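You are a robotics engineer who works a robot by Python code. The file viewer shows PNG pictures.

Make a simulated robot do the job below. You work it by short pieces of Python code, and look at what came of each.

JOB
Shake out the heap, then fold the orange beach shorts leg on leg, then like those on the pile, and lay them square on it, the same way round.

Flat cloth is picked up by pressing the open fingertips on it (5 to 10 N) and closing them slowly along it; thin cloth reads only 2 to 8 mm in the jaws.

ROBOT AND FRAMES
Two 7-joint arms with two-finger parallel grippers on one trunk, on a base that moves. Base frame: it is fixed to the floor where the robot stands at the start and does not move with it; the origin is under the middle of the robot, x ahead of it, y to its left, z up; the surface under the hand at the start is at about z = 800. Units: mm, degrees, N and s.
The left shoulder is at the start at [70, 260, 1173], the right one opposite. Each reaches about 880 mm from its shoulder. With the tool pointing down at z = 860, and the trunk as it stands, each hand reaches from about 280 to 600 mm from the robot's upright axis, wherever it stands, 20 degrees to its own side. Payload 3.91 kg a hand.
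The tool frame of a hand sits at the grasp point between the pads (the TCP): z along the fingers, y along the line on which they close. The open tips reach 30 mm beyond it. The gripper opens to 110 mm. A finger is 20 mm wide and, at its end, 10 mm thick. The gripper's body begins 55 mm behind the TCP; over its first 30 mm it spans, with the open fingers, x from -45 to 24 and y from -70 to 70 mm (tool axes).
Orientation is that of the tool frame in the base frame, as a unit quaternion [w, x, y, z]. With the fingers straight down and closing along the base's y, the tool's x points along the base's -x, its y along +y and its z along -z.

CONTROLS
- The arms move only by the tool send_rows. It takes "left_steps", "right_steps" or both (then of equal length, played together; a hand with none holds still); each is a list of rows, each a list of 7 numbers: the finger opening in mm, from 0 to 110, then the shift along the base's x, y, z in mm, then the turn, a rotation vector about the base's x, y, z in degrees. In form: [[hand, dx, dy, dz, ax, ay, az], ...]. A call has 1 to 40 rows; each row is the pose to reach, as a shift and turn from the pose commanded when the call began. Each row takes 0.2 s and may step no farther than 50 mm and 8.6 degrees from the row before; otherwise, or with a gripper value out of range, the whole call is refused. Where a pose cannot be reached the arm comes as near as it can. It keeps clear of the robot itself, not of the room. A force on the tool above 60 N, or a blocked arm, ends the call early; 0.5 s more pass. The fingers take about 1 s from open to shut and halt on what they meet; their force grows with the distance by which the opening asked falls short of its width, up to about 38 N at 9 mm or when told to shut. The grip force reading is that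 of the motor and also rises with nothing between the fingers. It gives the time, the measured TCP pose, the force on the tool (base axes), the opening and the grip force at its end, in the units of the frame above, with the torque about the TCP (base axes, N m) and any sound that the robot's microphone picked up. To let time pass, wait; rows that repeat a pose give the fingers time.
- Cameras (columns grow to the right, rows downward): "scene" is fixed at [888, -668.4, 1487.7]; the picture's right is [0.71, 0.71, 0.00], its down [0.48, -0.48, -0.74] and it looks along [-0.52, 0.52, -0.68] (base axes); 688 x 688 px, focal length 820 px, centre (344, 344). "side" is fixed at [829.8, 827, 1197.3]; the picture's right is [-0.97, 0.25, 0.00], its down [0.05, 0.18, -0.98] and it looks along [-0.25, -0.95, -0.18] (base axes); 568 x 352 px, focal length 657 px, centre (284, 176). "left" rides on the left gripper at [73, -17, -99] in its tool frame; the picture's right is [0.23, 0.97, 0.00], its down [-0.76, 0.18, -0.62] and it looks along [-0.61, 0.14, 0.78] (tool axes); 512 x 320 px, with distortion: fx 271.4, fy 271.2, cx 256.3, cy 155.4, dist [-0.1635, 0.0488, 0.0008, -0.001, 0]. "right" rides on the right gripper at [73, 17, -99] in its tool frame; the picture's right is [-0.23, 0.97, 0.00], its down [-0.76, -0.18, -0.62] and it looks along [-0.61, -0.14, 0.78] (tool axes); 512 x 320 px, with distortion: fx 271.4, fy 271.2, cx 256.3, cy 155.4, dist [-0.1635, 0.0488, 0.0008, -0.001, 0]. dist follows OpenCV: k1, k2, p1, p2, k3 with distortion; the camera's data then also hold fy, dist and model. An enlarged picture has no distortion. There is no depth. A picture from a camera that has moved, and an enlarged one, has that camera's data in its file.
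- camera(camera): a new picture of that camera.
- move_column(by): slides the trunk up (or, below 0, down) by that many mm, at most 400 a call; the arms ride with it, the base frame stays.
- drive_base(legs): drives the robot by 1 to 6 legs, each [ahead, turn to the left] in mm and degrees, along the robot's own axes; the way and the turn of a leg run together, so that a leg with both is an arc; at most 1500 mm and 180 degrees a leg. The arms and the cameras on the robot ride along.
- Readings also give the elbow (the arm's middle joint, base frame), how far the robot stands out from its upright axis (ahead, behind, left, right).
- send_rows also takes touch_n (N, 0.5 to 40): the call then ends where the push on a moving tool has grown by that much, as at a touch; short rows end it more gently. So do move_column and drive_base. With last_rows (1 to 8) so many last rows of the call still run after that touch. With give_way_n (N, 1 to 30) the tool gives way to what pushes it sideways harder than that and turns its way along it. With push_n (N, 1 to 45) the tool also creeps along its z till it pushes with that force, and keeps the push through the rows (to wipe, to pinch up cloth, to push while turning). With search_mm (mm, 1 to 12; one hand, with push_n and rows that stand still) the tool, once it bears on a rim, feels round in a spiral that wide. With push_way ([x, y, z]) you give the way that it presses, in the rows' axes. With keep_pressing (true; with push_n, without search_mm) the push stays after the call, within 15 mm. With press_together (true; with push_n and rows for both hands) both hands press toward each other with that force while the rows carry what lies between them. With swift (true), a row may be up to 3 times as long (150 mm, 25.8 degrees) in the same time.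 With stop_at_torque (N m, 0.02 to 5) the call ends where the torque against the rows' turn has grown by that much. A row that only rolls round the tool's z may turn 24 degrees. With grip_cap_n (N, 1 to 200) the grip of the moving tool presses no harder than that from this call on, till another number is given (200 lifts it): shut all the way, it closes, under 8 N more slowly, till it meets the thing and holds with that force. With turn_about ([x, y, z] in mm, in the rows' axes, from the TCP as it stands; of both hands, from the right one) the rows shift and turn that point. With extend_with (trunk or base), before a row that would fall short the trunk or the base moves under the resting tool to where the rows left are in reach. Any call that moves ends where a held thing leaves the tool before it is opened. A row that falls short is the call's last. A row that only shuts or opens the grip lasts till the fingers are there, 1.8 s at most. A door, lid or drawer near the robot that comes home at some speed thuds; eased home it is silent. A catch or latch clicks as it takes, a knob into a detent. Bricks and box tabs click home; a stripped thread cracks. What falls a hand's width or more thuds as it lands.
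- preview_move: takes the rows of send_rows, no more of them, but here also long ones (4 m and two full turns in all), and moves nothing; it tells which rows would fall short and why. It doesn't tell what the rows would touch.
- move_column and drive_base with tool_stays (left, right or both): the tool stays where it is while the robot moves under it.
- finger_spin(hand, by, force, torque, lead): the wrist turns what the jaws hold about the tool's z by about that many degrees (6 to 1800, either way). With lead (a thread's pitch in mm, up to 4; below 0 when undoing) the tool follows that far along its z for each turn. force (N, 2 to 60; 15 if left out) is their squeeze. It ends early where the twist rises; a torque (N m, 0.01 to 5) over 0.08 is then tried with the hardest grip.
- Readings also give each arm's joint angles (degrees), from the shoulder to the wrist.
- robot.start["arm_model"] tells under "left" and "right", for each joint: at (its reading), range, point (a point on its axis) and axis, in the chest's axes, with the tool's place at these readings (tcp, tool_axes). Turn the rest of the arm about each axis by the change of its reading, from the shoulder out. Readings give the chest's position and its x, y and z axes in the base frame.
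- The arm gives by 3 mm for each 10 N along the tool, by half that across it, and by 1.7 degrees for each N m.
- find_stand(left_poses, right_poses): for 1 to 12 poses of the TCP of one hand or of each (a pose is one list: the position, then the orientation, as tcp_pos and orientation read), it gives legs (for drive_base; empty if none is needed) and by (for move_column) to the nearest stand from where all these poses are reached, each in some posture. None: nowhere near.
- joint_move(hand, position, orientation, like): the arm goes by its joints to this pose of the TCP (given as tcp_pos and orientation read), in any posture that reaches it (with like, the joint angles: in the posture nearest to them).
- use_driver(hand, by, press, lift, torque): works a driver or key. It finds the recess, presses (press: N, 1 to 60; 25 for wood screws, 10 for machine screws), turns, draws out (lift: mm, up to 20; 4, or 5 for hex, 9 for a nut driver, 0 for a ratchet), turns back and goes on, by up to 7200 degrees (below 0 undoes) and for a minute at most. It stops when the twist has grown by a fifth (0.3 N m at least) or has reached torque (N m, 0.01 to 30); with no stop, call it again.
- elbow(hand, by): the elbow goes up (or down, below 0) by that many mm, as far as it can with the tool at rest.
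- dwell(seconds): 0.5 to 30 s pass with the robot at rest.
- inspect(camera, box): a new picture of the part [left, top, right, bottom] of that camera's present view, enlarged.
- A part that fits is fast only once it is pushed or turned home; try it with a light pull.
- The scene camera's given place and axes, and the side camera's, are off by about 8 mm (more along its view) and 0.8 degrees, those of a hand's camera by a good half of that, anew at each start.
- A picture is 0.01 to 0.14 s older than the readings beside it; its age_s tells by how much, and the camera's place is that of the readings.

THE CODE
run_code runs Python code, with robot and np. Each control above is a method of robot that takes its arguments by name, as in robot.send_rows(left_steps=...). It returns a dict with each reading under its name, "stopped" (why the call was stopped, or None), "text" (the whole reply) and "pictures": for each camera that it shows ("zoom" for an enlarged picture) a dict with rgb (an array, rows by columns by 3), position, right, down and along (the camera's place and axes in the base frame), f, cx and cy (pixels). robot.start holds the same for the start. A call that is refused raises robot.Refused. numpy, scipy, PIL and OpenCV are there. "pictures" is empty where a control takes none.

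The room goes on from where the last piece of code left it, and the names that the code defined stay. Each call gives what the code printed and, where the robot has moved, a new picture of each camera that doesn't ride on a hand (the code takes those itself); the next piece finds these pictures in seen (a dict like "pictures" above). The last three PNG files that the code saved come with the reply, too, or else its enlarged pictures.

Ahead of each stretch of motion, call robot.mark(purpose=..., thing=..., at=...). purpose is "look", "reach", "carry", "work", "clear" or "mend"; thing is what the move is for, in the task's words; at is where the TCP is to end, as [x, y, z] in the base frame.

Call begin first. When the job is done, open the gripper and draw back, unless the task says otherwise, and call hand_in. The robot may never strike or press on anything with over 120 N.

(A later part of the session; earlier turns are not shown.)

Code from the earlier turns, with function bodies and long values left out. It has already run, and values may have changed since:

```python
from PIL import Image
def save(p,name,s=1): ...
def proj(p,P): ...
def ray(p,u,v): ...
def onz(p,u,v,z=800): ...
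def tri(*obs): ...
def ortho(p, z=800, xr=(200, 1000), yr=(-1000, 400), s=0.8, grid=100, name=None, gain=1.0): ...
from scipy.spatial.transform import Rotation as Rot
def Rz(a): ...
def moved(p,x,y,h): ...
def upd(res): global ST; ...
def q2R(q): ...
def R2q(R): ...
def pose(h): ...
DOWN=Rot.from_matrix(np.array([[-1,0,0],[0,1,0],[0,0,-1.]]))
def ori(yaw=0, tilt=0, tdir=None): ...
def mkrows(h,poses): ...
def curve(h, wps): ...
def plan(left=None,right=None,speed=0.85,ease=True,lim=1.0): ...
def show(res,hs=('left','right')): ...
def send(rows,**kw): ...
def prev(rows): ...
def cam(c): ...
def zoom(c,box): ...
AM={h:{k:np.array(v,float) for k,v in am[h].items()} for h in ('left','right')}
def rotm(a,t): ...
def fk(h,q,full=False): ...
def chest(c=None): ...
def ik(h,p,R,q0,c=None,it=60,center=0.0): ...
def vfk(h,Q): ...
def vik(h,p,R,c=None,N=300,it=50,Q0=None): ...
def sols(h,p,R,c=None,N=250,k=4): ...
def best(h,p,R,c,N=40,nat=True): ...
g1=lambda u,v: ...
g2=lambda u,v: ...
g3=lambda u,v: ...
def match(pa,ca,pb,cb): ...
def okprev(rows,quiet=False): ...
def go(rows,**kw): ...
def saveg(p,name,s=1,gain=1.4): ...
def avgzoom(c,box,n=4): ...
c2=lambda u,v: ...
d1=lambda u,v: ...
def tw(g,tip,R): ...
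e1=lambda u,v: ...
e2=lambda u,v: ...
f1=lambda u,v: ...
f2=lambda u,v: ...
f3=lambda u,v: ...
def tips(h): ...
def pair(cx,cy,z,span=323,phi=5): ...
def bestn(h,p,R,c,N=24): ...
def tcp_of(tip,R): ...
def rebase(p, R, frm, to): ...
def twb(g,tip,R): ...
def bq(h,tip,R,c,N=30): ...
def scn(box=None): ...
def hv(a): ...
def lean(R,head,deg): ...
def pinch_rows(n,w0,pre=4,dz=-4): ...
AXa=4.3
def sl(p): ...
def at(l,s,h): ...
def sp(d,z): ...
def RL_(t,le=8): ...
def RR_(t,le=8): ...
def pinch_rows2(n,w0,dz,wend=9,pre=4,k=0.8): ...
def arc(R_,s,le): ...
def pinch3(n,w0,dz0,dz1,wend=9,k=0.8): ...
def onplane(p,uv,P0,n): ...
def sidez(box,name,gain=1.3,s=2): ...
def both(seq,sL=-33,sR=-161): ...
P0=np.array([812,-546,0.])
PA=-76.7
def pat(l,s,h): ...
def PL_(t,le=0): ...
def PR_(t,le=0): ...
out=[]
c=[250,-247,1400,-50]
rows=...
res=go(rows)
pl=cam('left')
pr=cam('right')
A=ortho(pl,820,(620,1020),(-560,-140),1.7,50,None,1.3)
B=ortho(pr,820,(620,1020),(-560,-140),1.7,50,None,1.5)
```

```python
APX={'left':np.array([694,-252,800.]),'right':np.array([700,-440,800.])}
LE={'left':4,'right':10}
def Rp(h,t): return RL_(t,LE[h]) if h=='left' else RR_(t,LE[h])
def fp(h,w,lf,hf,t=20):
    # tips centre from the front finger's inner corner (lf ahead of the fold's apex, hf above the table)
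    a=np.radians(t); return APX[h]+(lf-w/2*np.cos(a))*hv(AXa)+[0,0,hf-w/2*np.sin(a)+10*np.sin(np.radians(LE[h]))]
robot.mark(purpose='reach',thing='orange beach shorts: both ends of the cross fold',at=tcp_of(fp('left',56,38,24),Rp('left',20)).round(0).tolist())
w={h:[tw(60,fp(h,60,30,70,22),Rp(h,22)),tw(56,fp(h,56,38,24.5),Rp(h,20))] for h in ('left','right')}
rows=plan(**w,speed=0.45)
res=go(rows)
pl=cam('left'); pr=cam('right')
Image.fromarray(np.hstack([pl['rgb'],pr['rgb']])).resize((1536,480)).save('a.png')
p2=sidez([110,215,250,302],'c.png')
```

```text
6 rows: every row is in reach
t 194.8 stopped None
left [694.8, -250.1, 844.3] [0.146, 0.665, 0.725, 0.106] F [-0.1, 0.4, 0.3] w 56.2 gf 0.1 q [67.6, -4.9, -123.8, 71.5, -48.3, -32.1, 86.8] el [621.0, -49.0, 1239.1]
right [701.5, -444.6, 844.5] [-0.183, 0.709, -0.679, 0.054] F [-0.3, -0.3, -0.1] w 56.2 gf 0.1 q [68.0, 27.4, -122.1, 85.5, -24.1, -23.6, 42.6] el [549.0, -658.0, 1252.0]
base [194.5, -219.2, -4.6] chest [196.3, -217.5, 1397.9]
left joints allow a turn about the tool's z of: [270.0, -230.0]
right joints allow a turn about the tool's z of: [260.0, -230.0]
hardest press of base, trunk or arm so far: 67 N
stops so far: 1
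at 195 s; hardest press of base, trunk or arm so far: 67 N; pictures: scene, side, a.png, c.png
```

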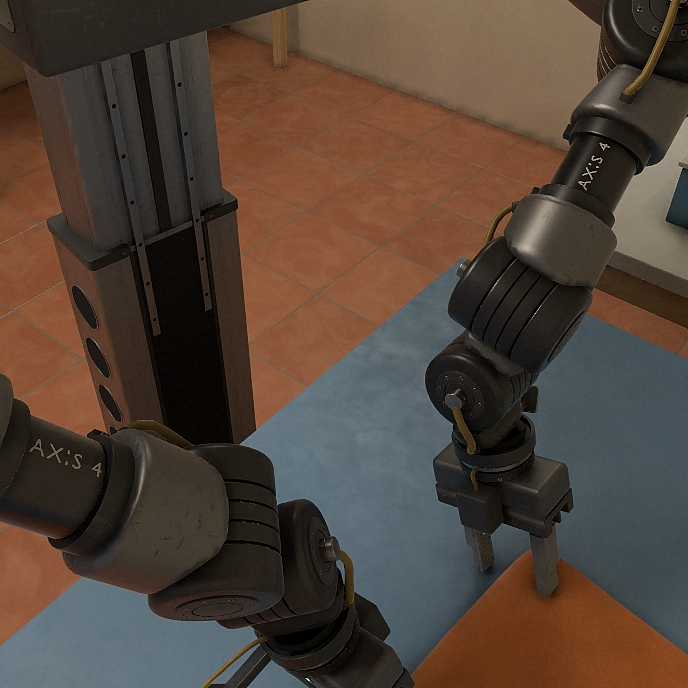

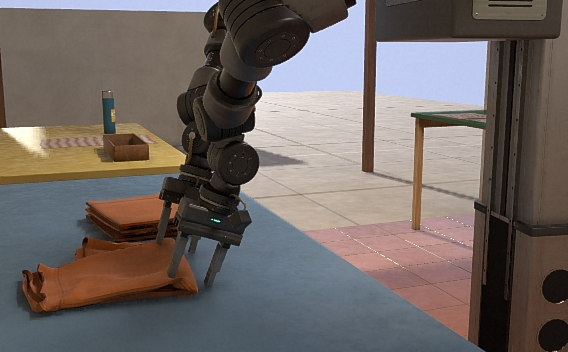

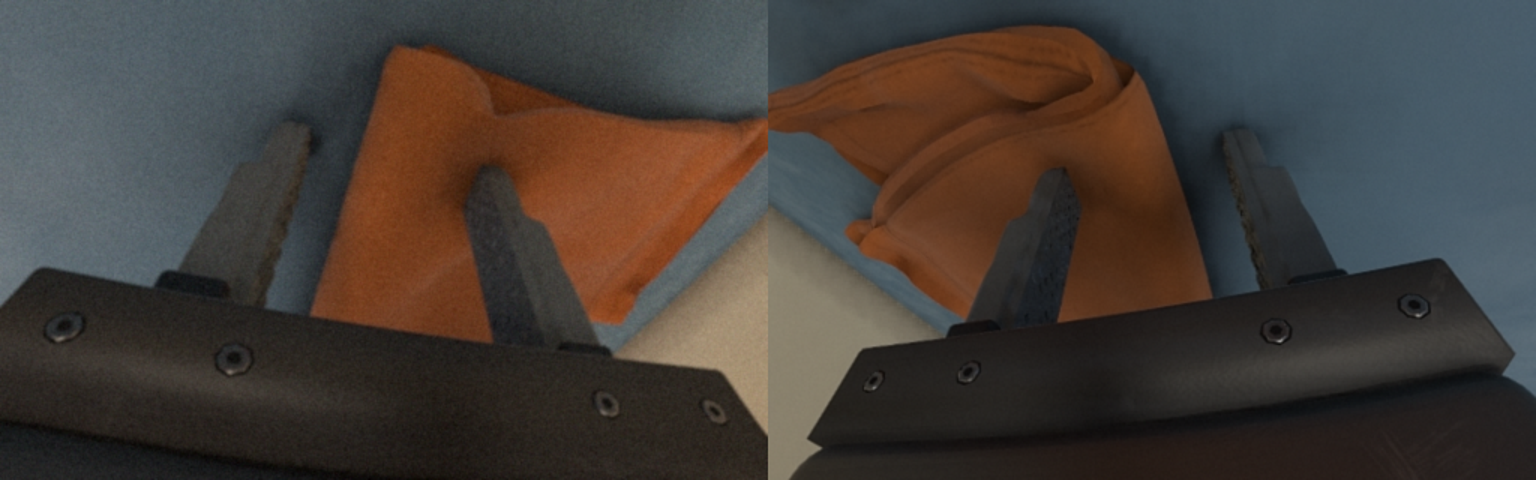

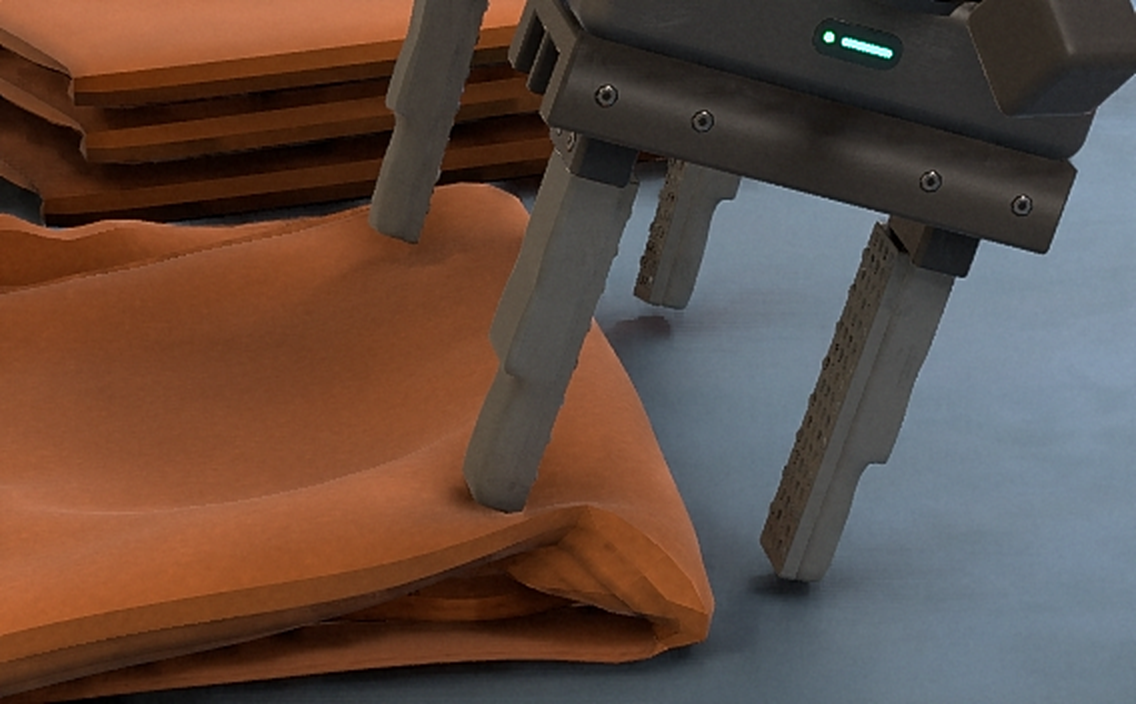

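```python
robot.mark(purpose='reach',thing='orange beach shorts: pinch the cross fold',at=tcp_of(fp('left',12,37,11.5),Rp('left',20)).round(0).tolist())
rows={}
for h in ('left','right'):
    ps_=[]
    for w_ in (50,44,38,32,26,20,14,8,0,0):
        we=max(w_,12); hf=max(11.5,(we+10)*0.342+(0.0 if h=='left' else -0.7))
        ps_.append(tw(w_,fp(h,we,38-(56-we)/44*1.5,hf),Rp(h,20)))
    rows[h+'_steps']=np.array(mkrows(h,ps_)).round(2).tolist()
res=go(rows)
pl=cam('left'); pr=cam('right')
Image.fromarray(np.hstack([pl['rgb'],pr['rgb']])).resize((1536,480)).save('a.png')
p2=sidez([110,215,250,302],'c.png')
```

```text
10 rows: every row is in reach
t 197.7 stopped None
left [713.3, -248.8, 840.3] [0.141, 0.667, 0.724, 0.105] F [-0.9, -0.8, 7.0] w 9.7 gf 38.5 q [67.3, -5.3, -123.8, 66.4, -46.6, -28.5, 82.9] el [620.0, -51.0, 1238.0]
right [721.1, -443.1, 842.6] [-0.189, 0.709, -0.678, 0.056] F [-0.1, 0.3, 6.2] w 8.3 gf 30.4 q [67.7, 25.9, -121.3, 80.8, -23.9, -20.6, 41.3] el [552.0, -649.0, 1249.0]
base [194.6, -219.2, -4.6] chest [194.7, -217.3, 1398.0]
left joints allow a turn about the tool's z of: [270.0, -230.0]
right joints allow a turn about the tool's z of: [260.0, -230.0]
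hardest press of base, trunk or arm so far: 67 N
stops so far: 1
at 198 s; hardest press of base, trunk or arm so far: 67 N; pictures: scene, side, a.png, c.png
```

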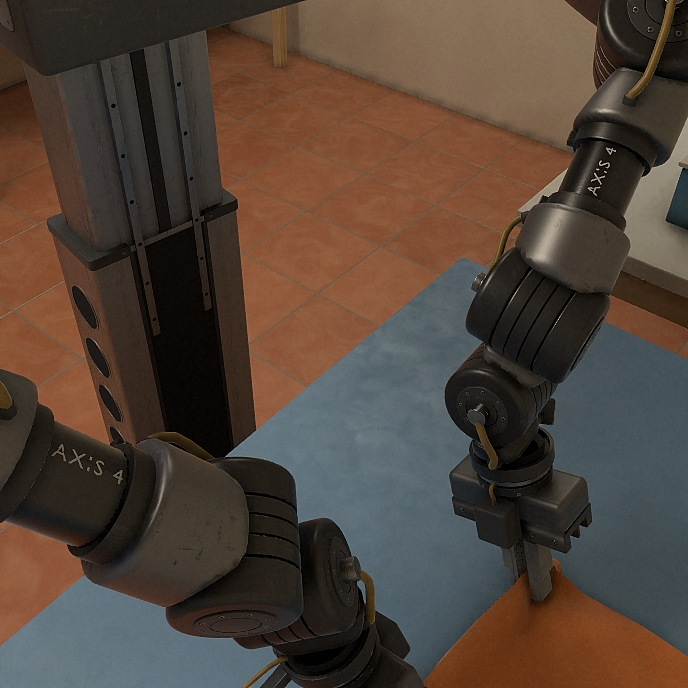

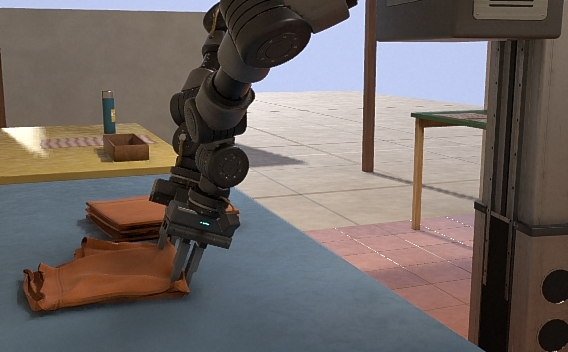

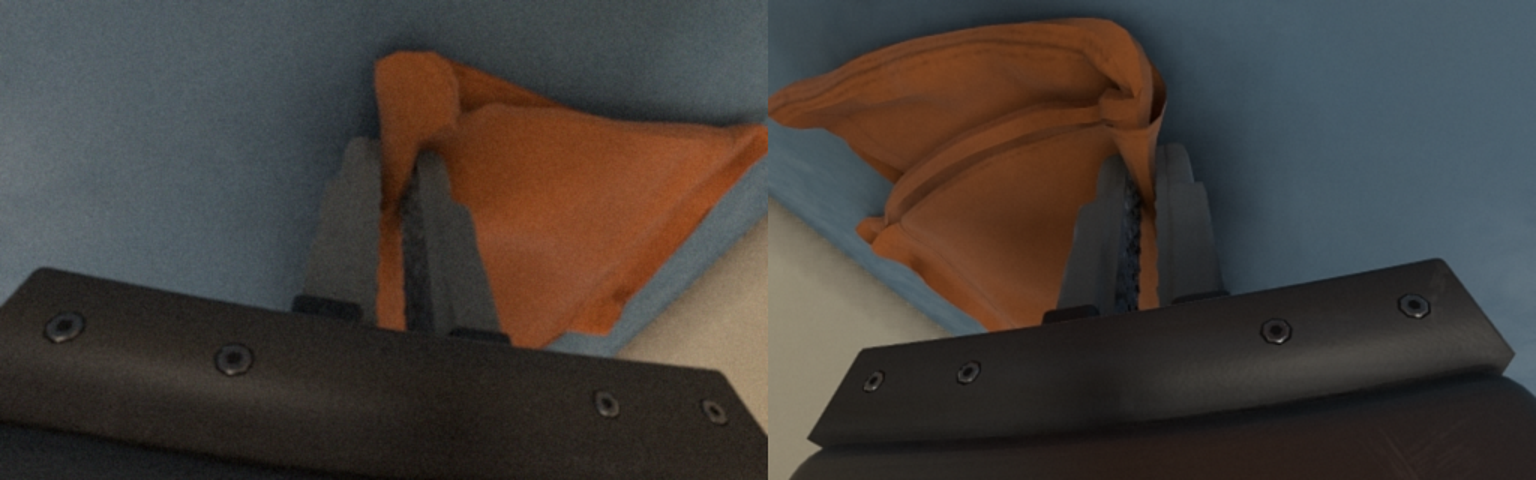

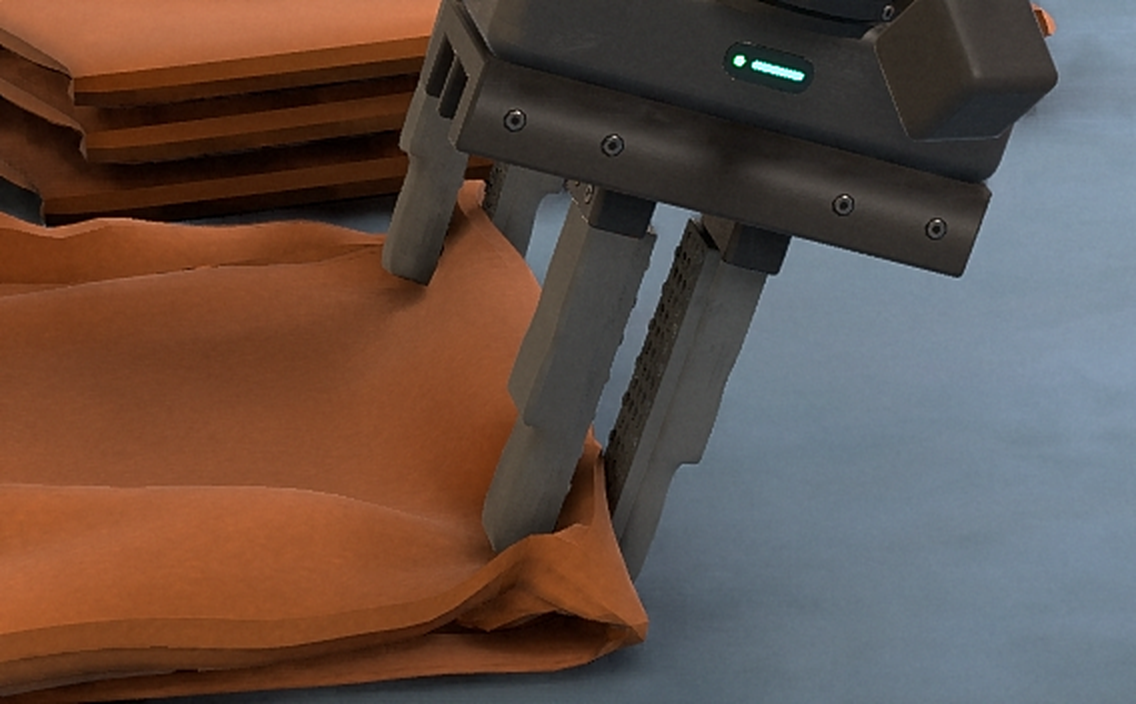

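```python
tl,tr=tips('left'),tips('right'); print(tl,tr,np.linalg.norm(tl-tr))
def hold(mid,head,t,d=188.0):
    # waypoints for both hands: middle of the grips, heading of the flaps, tilt
    n=hv(head+90); mid=np.array(mid,float)
    return (tw(0,mid+n*d/2,lean(ori(head-90,t,head),head,-LE['left'])), tw(0,mid-n*d/2,lean(ori(head+90,t,head),head,LE['right'])))
def hplan(seq,**kw):
    w=[hold(*s) for s in seq]; return plan(left=[a for a,b in w],right=[b for a,b in w],**kw)
m0=(tl+tr)/2
B=np.array([250,-247,1398,-50.]); C0=np.array([194.6,-219.2,1398,-4.6])
mh,_=rebase(pat(290,-134,290),DOWN,C0,B); print(m0,mh,PA+C0[3]-B[3])
robot.mark(purpose='carry',thing='folded orange beach shorts: lift by the cross fold',at=(mh+[-20,10,20]).round(0).tolist())
rows=hplan([(m0+[8,0,45],3,25),(m0+[50,3,150],2,33)],speed=0.6)
res=go(rows)
pl=cam('left'); pr=cam('right')
Image.fromarray(np.hstack([pl['rgb'],pr['rgb']])).resize((1536,480)).save('a.png')
p2=sidez([10,170,250,319],'c.png')
```

```text
[ 723.6274395  -249.88165137  812.15441378] [ 731.15846855 -437.34505255  814.92857448] 187.63512237167956
[ 727.39295402 -343.61335196  813.54149413] [ 980.28330328 -294.14315068 1132.        ] -31.299999999999997
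6 rows: every row is in reach
t 199.3 stopped None
left [759.6, -245.6, 986.2] [0.221, 0.657, 0.698, 0.178] F [0.5, -1.1, -1.2] w 9.0 gf 36.4 q [82.3, -1.4, -117.5, 86.5, -61.3, -39.1, 96.0] el [655.0, -29.9, 1334.0]
right [765.3, -440.3, 984.7] [0.256, -0.672, 0.681, -0.135] F [-0.2, 0.9, -0.9] w 7.9 gf 28.7 q [81.5, 31.5, -118.1, 99.5, -30.6, -34.0, 51.0] el [561.0, -683.0, 1334.0]
base [194.5, -219.2, -4.6] chest [197.1, -217.7, 1398.1]
left joints allow a turn about the tool's z of: [280.0, -270.0]
right joints allow a turn about the tool's z of: [230.0, -230.0]
hardest press of base, trunk or arm so far: 67 N
stops so far: 1
at 200 s; hardest press of base, trunk or arm so far: 67 N; pictures: scene, side, a.png, c.png
```

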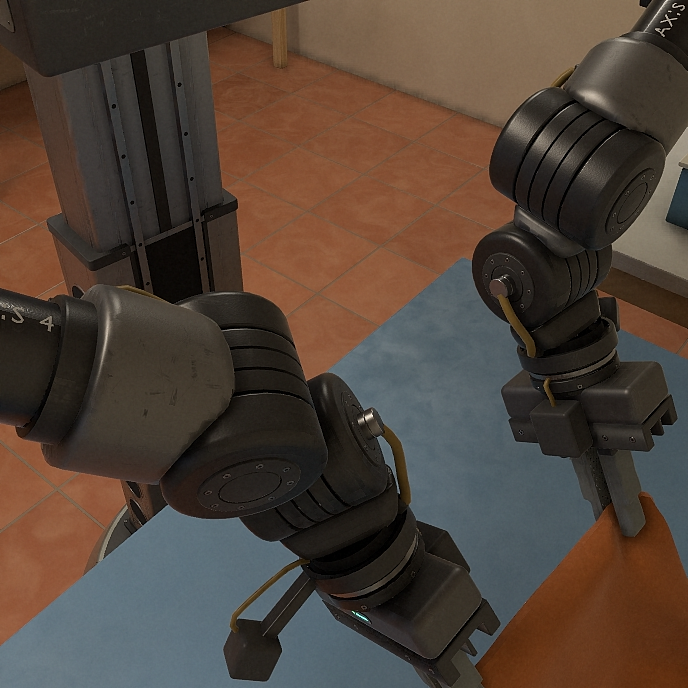

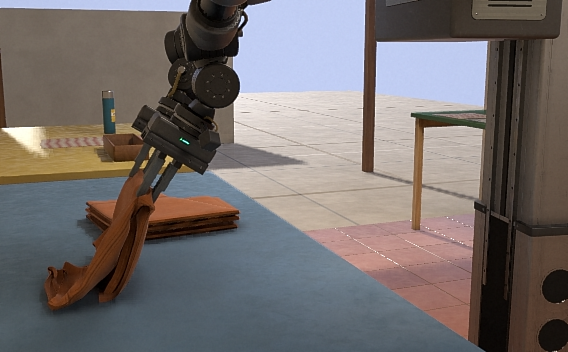

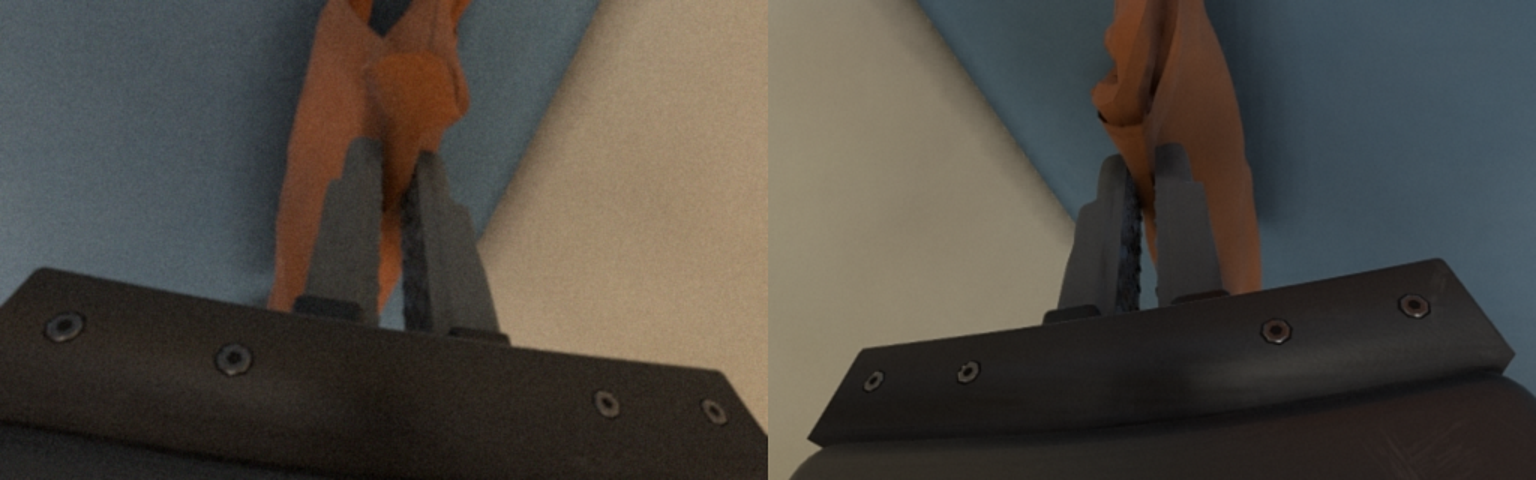

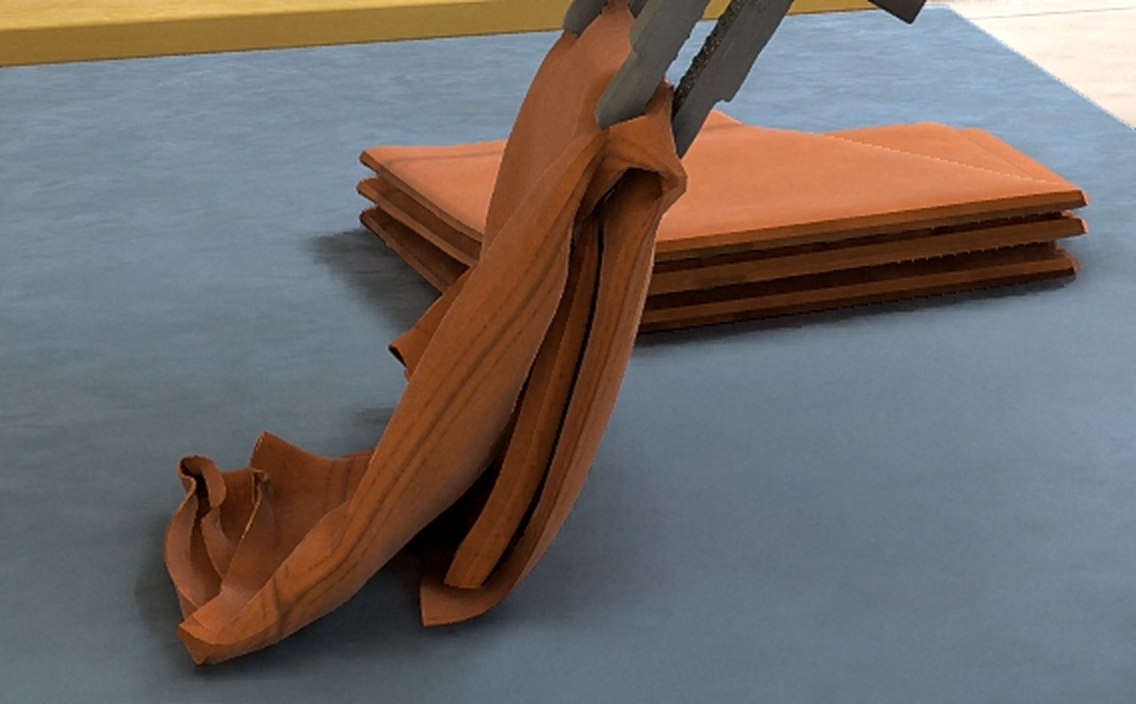

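```python
rows=hplan([((855,-330,1075),-5,40),(mh,PA+C0[3]-B[3],46)],speed=0.6)
res=go(rows)
pl=cam('left'); pr=cam('right')
Image.fromarray(np.hstack([pl['rgb'],pr['rgb']])).resize((1536,480)).save('a.png')
p2=sidez([0,40,400,288],'c.png')
```

```text
11 rows: every row is in reach
t 202.8 stopped None
left [1010.4, -201.4, 1152.7] [0.357, 0.795, 0.463, 0.164] F [-0.1, -0.2, -1.3] w 8.6 gf 34.7 q [94.2, 8.4, -122.4, 52.3, -22.5, 3.9, 32.9] el [666.0, 35.0, 1410.0]
right [910.3, -366.3, 1152.3] [0.263, -0.418, 0.816, -0.3] F [0.2, 0.2, -1.2] w 7.9 gf 27.9 q [92.5, 2.0, -105.7, 67.4, -70.0, -38.5, 95.3] el [624.0, -497.0, 1407.0]
base [194.5, -219.2, -4.6] chest [196.9, -217.9, 1399.0]
left joints allow a turn about the tool's z of: [220.0, -300.0]
right joints allow a turn about the tool's z of: [270.0, -290.0]
hardest press of base, trunk or arm so far: 67 N
stops so far: 1
at 204 s; hardest press of base, trunk or arm so far: 67 N; pictures: scene, side, a.png, c.png
```

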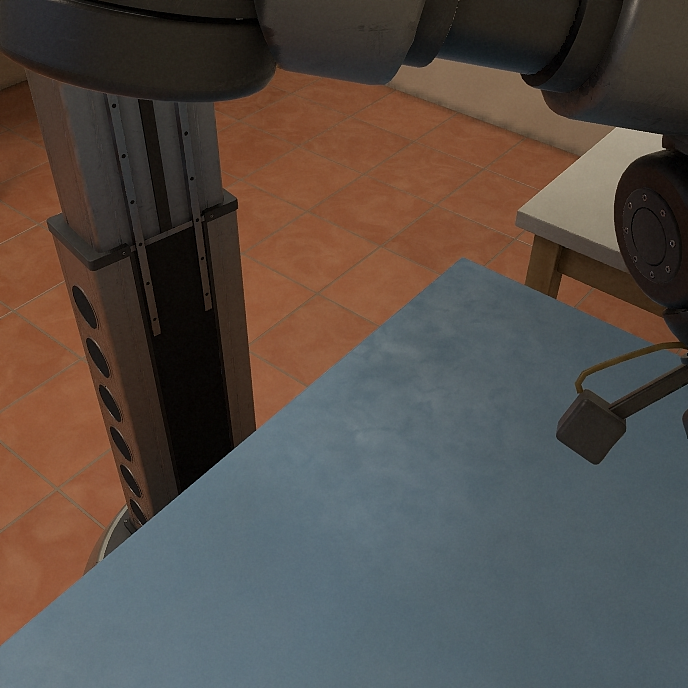

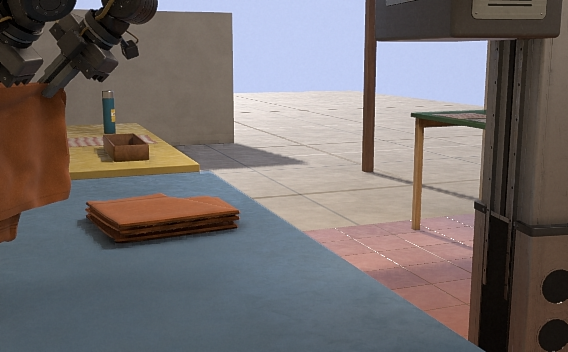

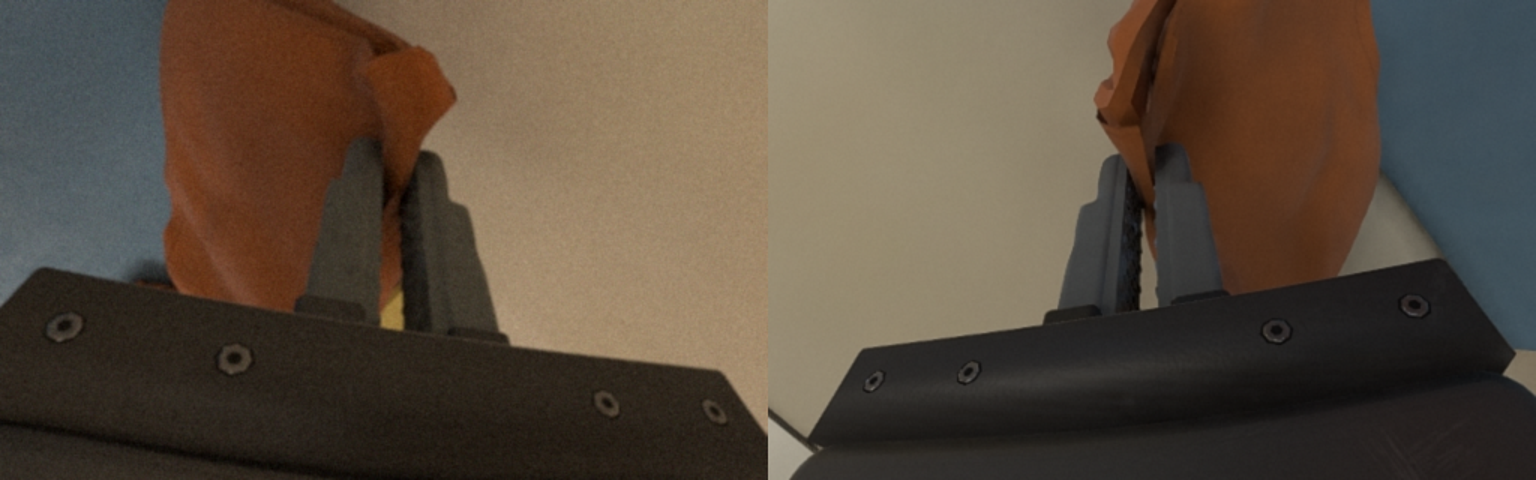

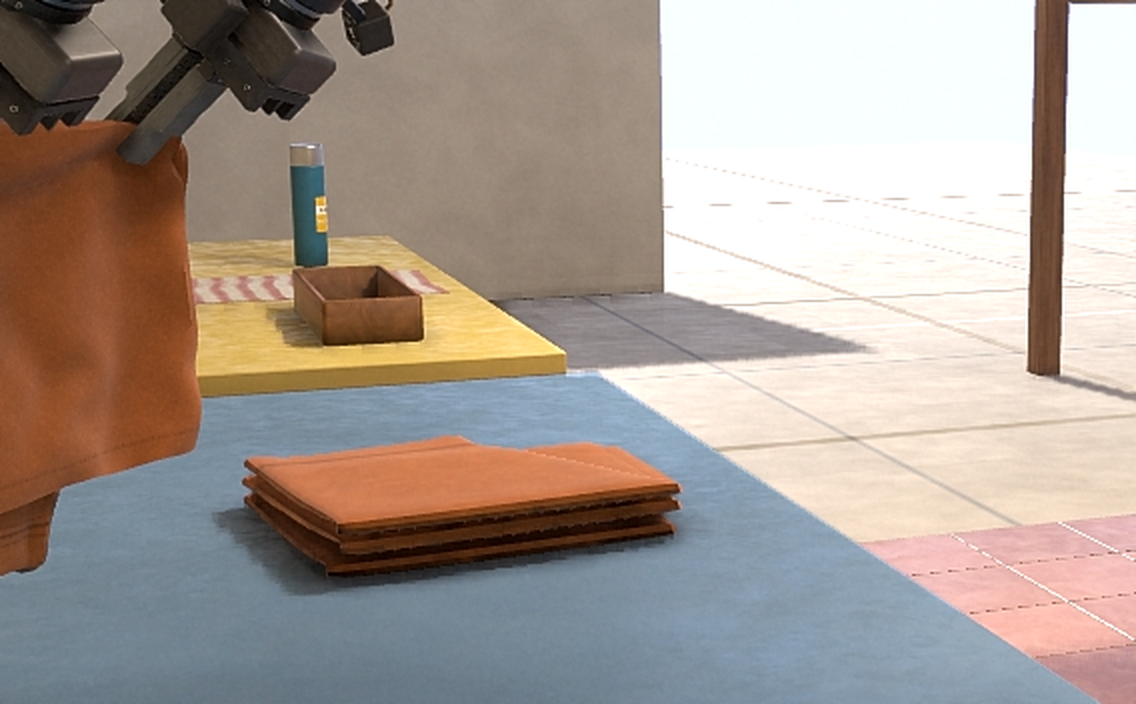

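```python
q=onplane(p2,(10/2,572/2),mh,hv(-31.3)); print('lowest',q)
robot.mark(purpose='carry',thing='folded orange beach shorts: over the pile',at=tcp_of(pat(290,-134,290),PL_(46)).round(0).tolist())
if q[2]>855:
    res=upd(robot.drive_base(legs=[[63,-45.4]])); show(res)
    def psl(p): d=np.array(p,float)-P0; return np.array([d@hv(PA),d@hv(PA+90),d[2]-842]).round(1)
    print(psl(tips('left')),psl(tips('right')))
    pl=cam('left'); pr=cam('right')
    Image.fromarray(np.hstack([pl['rgb'],pr['rgb']])).resize((1536,480)).save('a.png')
    p2=sidez([0,50,330,254],'c.png')
```

```text
lowest [1005.94950253 -251.92966887  904.46391852]
t 207.5 stopped None
left [835.9, -812.8, 1152.6] [0.393, 0.911, 0.122, 0.015] F [-0.8, -0.3, -1.5] w 7.9 gf 33.1 q [94.2, 8.4, -122.2, 52.2, -22.6, 3.7, 32.8] el [761.0, -402.0, 1410.0]
right [648.6, -857.3, 1152.3] [0.128, -0.073, 0.914, -0.379] F [0.8, 0.1, -1.2] w 7.6 gf 27.6 q [92.5, 2.1, -105.7, 67.4, -69.9, -38.6, 95.1] el [354.0, -746.0, 1407.0]
base [253.0, -244.0, -50.1] chest [251.5, -246.0, 1399.0]
hardest press of base, trunk or arm so far: 67 N
stops so far: 1
[286.8 -39.4 289.9] [ 287.  -226.8  289.9]
at 210 s; hardest press of base, trunk or arm so far: 67 N; pictures: scene, side, a.png, c.png
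```

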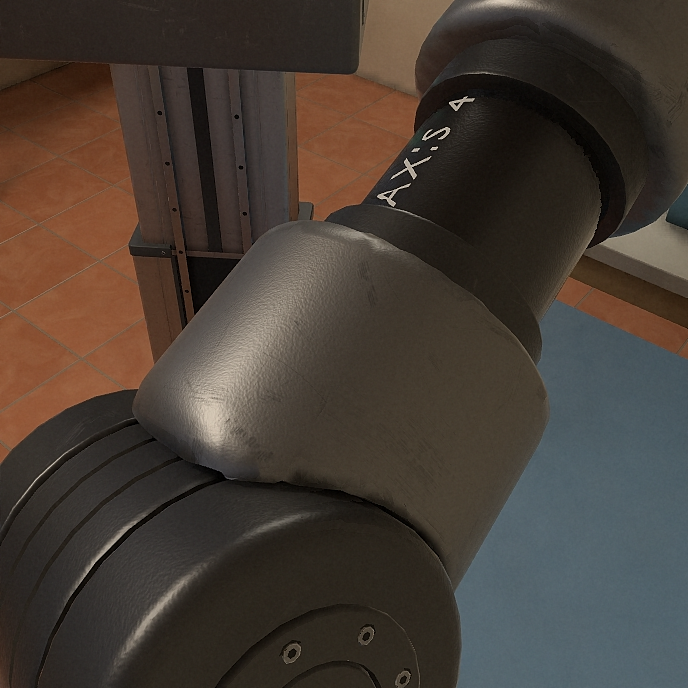

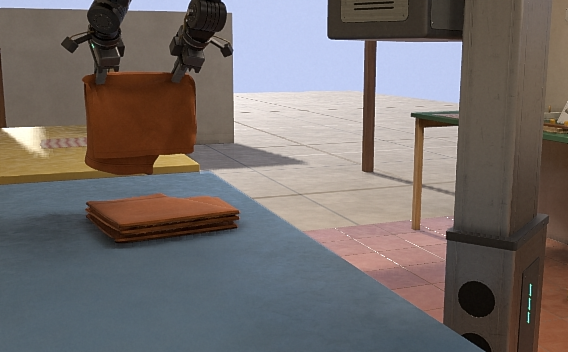

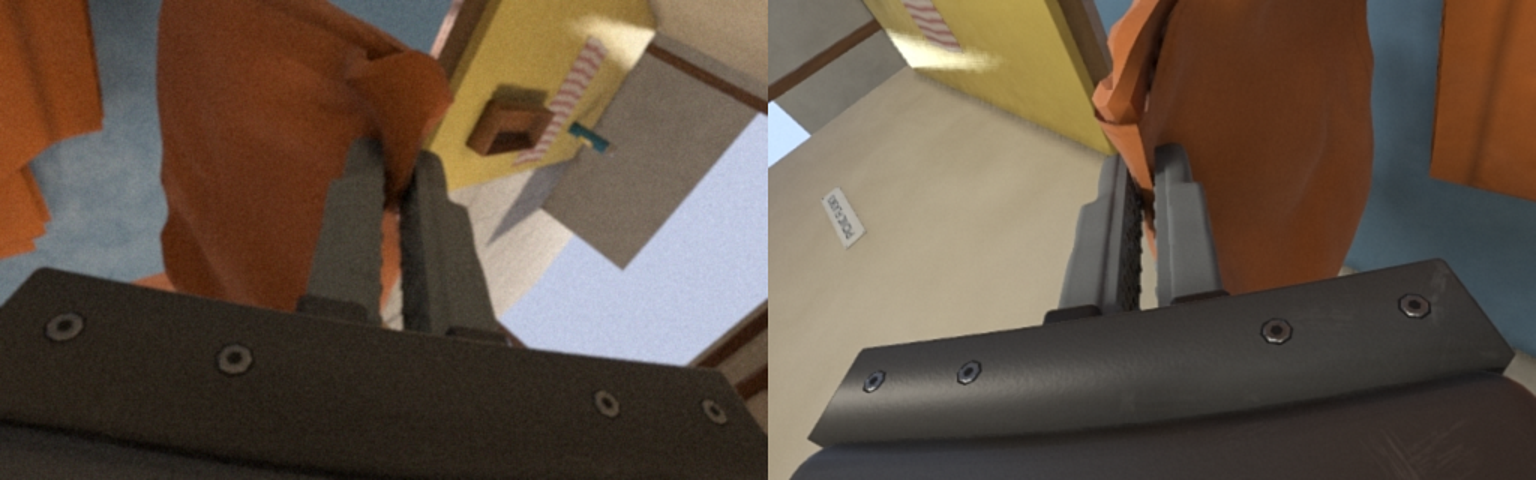

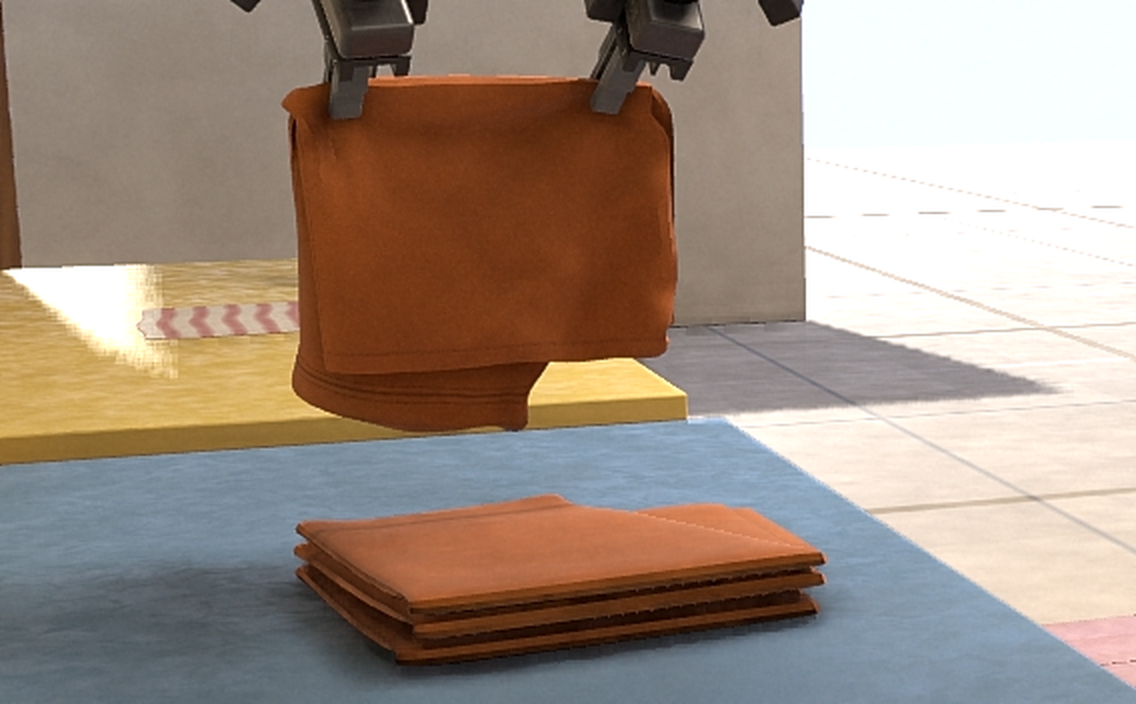

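```python
print('left cam waist side corner',psl(onz(pl,103/1.5,128/1.5,842)), 'hem', psl(onz(pl,50/1.5,218/1.5,836)))
print('right cam waist centre corner',psl(onz(pr,(1432-768)/1.5,177/1.5,842)), psl(onz(pr,(1446-768)/1.5,2/1.5,842)), psl(onz(pr,(1534-768)/1.5,197/1.5,842)))
for nm,uv in (('top L',(283,103)),('top R',(660,92)),('hem L',(325,372)),('hem R',(668,352)),('waist L',(294,388)),('waist low',(420,428)),('waist R',(524,428)),('finger L',(346,117)),('finger R',(604,111))):
    print(nm,psl(onplane(p2,(uv[0]/2,uv[1]/2),pat(290,0,0),hv(PA))))
for nm,uv,z in (('fold L',(411,606),842),('fold R',(824,555),842),('waist L',(299,522),842),('waist R',(558,495),842)):
    print('pile',nm,psl(onplane(p2,(uv[0]/2,uv[1]/2),np.array([0,0,z]),np.array([0,0,1]))))
```

```text
left cam waist side corner [ 265.4 -175.6    0. ] hem [ 205.1 -263.7   -6. ]
right cam waist centre corner [261.8   9.6   0. ] [ 268.2 -167.6    0. ] [172.6   2.7   0. ]
top L [290.   18.2 292.1]
top R [ 290.  -257.1  295.1]
hem L [290.   -0.5 102.2]
hem R [ 290.  -258.2   98.5]
waist L [290.   21.6  92.4]
waist low [290.  -66.2  56. ]
waist R [ 290.  -143.6   49.3]
finger L [290.  -24.4 281.6]
finger R [ 290.  -213.1  281.9]
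pile fold L [ 3.4 14.8  0. ]
pile fold R [   5.6 -260.     0. ]
pile waist L [269.2  27.4   0. ]
pile waist R [ 271.3 -162.1    0. ]
at 210 s; hardest press of base, trunk or arm so far: 67 N; pictures: none, as the robot has not moved
```

```python
robot.mark(purpose='carry',thing='folded orange beach shorts: lay them square on the pile',at=tcp_of(pat(22,-136,18),PL_(36)).round(0).tolist())
seq=[(pat(272,-133,244),PA,45),(pat(218,-133.5,190),PA,43),(pat(140,-134.5,118),PA,41),(pat(72,-135.5,58),PA,39),(pat(33,-136,26),PA,38)]
rows=hplan(seq,speed=0.45)
res=go(rows)
print(psl(tips('left')),psl(tips('right')))
pl=cam('left'); pr=cam('right')
Image.fromarray(np.hstack([pl['rgb'],pr['rgb']])).resize((1536,480)).save('a.png')
p2=sidez([65,145,265,269],'c.png')
```

```text
17 rows: every row is in reach
t 214.4 stopped None
left [775.7, -569.4, 892.1] [0.329, 0.936, 0.122, 0.007] F [-1.0, -1.2, -0.1] w 7.9 gf 32.0 q [68.9, 32.6, -121.6, 85.9, -6.2, -24.6, 13.2] el [830.0, -247.0, 1263.0]
right [587.1, -613.8, 891.8] [0.12, -0.081, 0.938, -0.316] F [1.5, -0.6, 0.1] w 7.6 gf 26.7 q [62.0, -12.7, -113.9, 68.6, -72.6, -58.3, 118.5] el [384.0, -636.0, 1217.0]
base [253.0, -244.0, -50.1] chest [251.1, -245.8, 1398.1]
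left joints allow a turn about the tool's z of: [200.0, -270.0]
right joints allow a turn about the tool's z of: [220.0, -310.0]
hardest press of base, trunk or arm so far: 67 N
stops so far: 1
[ 33.  -42.2  26.6] [  32.9 -230.4   26.7]
at 215 s; hardest press of base, trunk or arm so far: 67 N; pictures: scene, side, a.png, c.png
```

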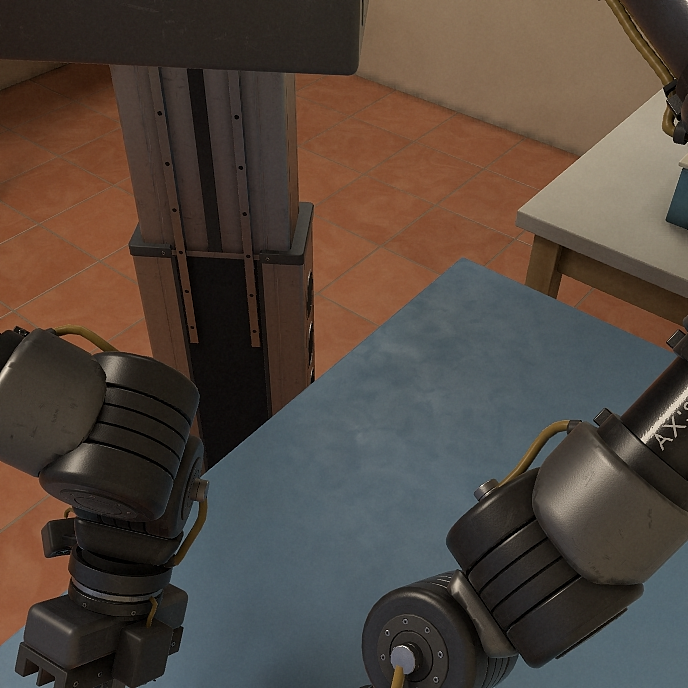

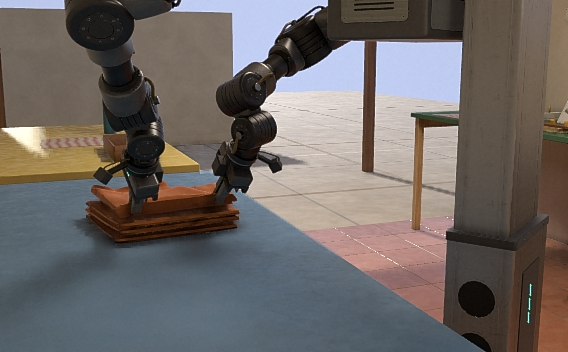

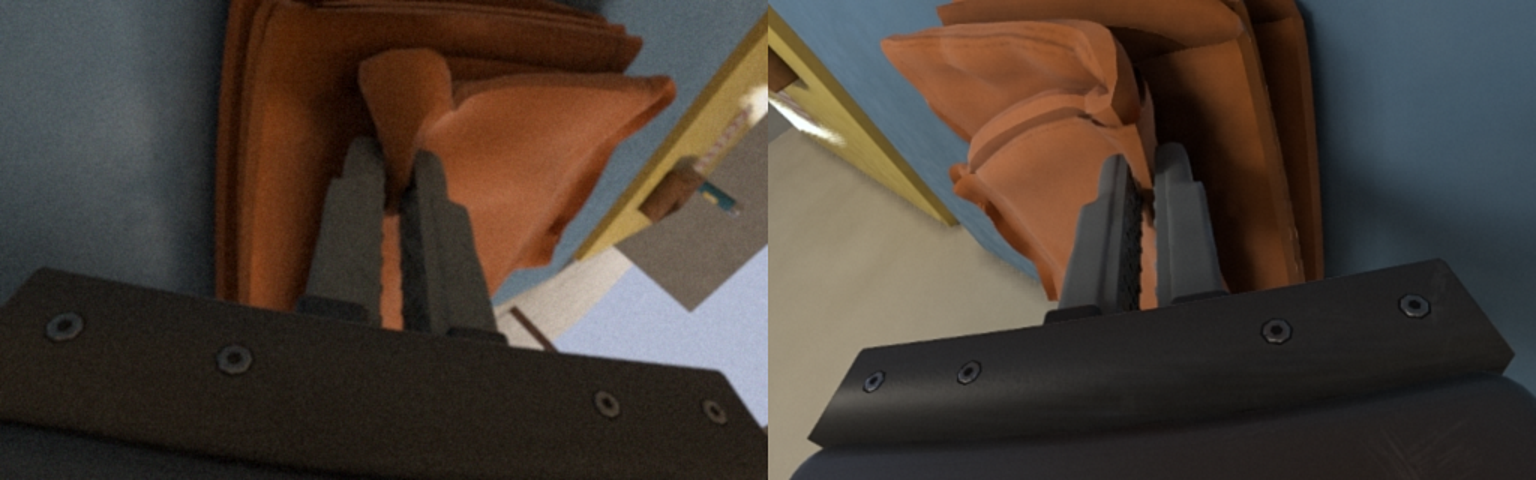

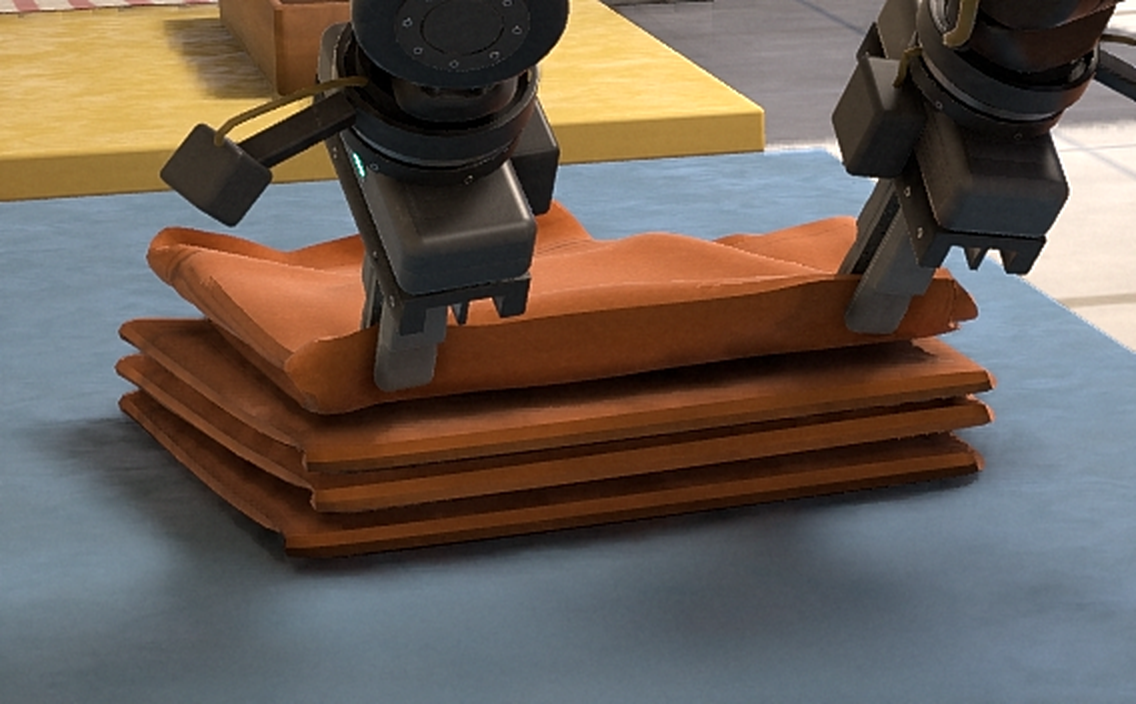

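```python
def hz(p,u,v,z): return psl(onplane(p,(u,v),np.array([0,0,z]),np.array([0,0,1])))
for z in (836,840):
    print(z,'L: pile top fold edge',hz(pl,240/1.5,280/1.5,z),hz(pl,250/1.5,60/1.5,z),hz(pl,262/1.5,5/1.5,z))
    print(z,'R: pile top fold edge',hz(pr,(1305-768)/1.5,270/1.5,z),hz(pr,(1255-768)/1.5,35/1.5,z))
# the packet's ends: left end and right end, by side camera and hand camera
def tri2(pa,ua,pb,ub):
    o1,d1=ray(pa,*ua); o2,d2=ray(pb,*ub); A=np.array([d1,-d2]).T; t=np.linalg.lstsq(A,o2-o1,rcond=None)[0]; return (o1+t[0]*d1+o2+t[1]*d2)/2, np.linalg.norm(o1+t[0]*d1-o2-t[1]*d2)
p2c=dict(p2); p2c['position']=np.array(p2['position'])-14.5*hv(PA+90)
q,e=tri2(pl,(362/1.5,65/1.5),p2c,(318/2,412/2)); print('left end low corner',psl(q),e)
q,e=tri2(pl,(672/1.5,80/1.5),p2c,(155/2,240/2)); print('waist centre corner',psl(q),e)
q,e=tri2(pl,(642/1.5,38/1.5),p2c,(120/2,330/2)); print('pile waist centre corner',psl(q),e)
q,e=tri2(pr,((1255-768)/1.5,35/1.5),p2c,(995/2,385/2)); print('pile fold right corner',psl(q),e)
q,e=tri2(pr,((1115-768)/1.5,35/1.5),p2c,(975/2,312/2)); print('packet fold right corner',psl(q),e)
q,e=tri2(pr,((882-768)/1.5,40/1.5),p2c,(850/2,218/2)); print('packet hem corner',psl(q),e)
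zl=zoom('left',[110,0,470,225]); zr=zoom('right',[40,0,400,225])
saveg(zl,'a.png',2,1.5); saveg(zr,'b.png',2,1.5)
```

```text
836 L: pile top fold edge [  -3.9 -121.7   -6. ] [ -6.  -14.4  -6. ] [-3.9  2.7 -6. ]
836 R: pile top fold edge [  -6.8 -148.6   -6. ] [  -0.3 -266.8   -6. ]
840 L: pile top fold edge [  -5.8 -116.4   -2. ] [ -7.8 -12.7  -2. ] [-5.8  3.8 -2. ]
840 R: pile top fold edge [  -8.8 -154.8   -2. ] [  -2.5 -268.7   -2. ]
left end low corner [23.9 -8.7 12. ] 0.02051646486077412
waist centre corner [230.3   6.8  44.1] 5.391342319996834
pile waist centre corner [280.4  15.4  -3.3] 8.139620270131127
pile fold right corner [  -4.4 -270.8   -0.8] 3.0585615594345725
packet fold right corner [  31.2 -280.1   19.4] 1.80340904652595
packet hem corner [ 207.3 -296.5   24.9] 3.5778385891740907
at 215 s; hardest press of base, trunk or arm so far: 67 N; pictures: a.png, b.png
```

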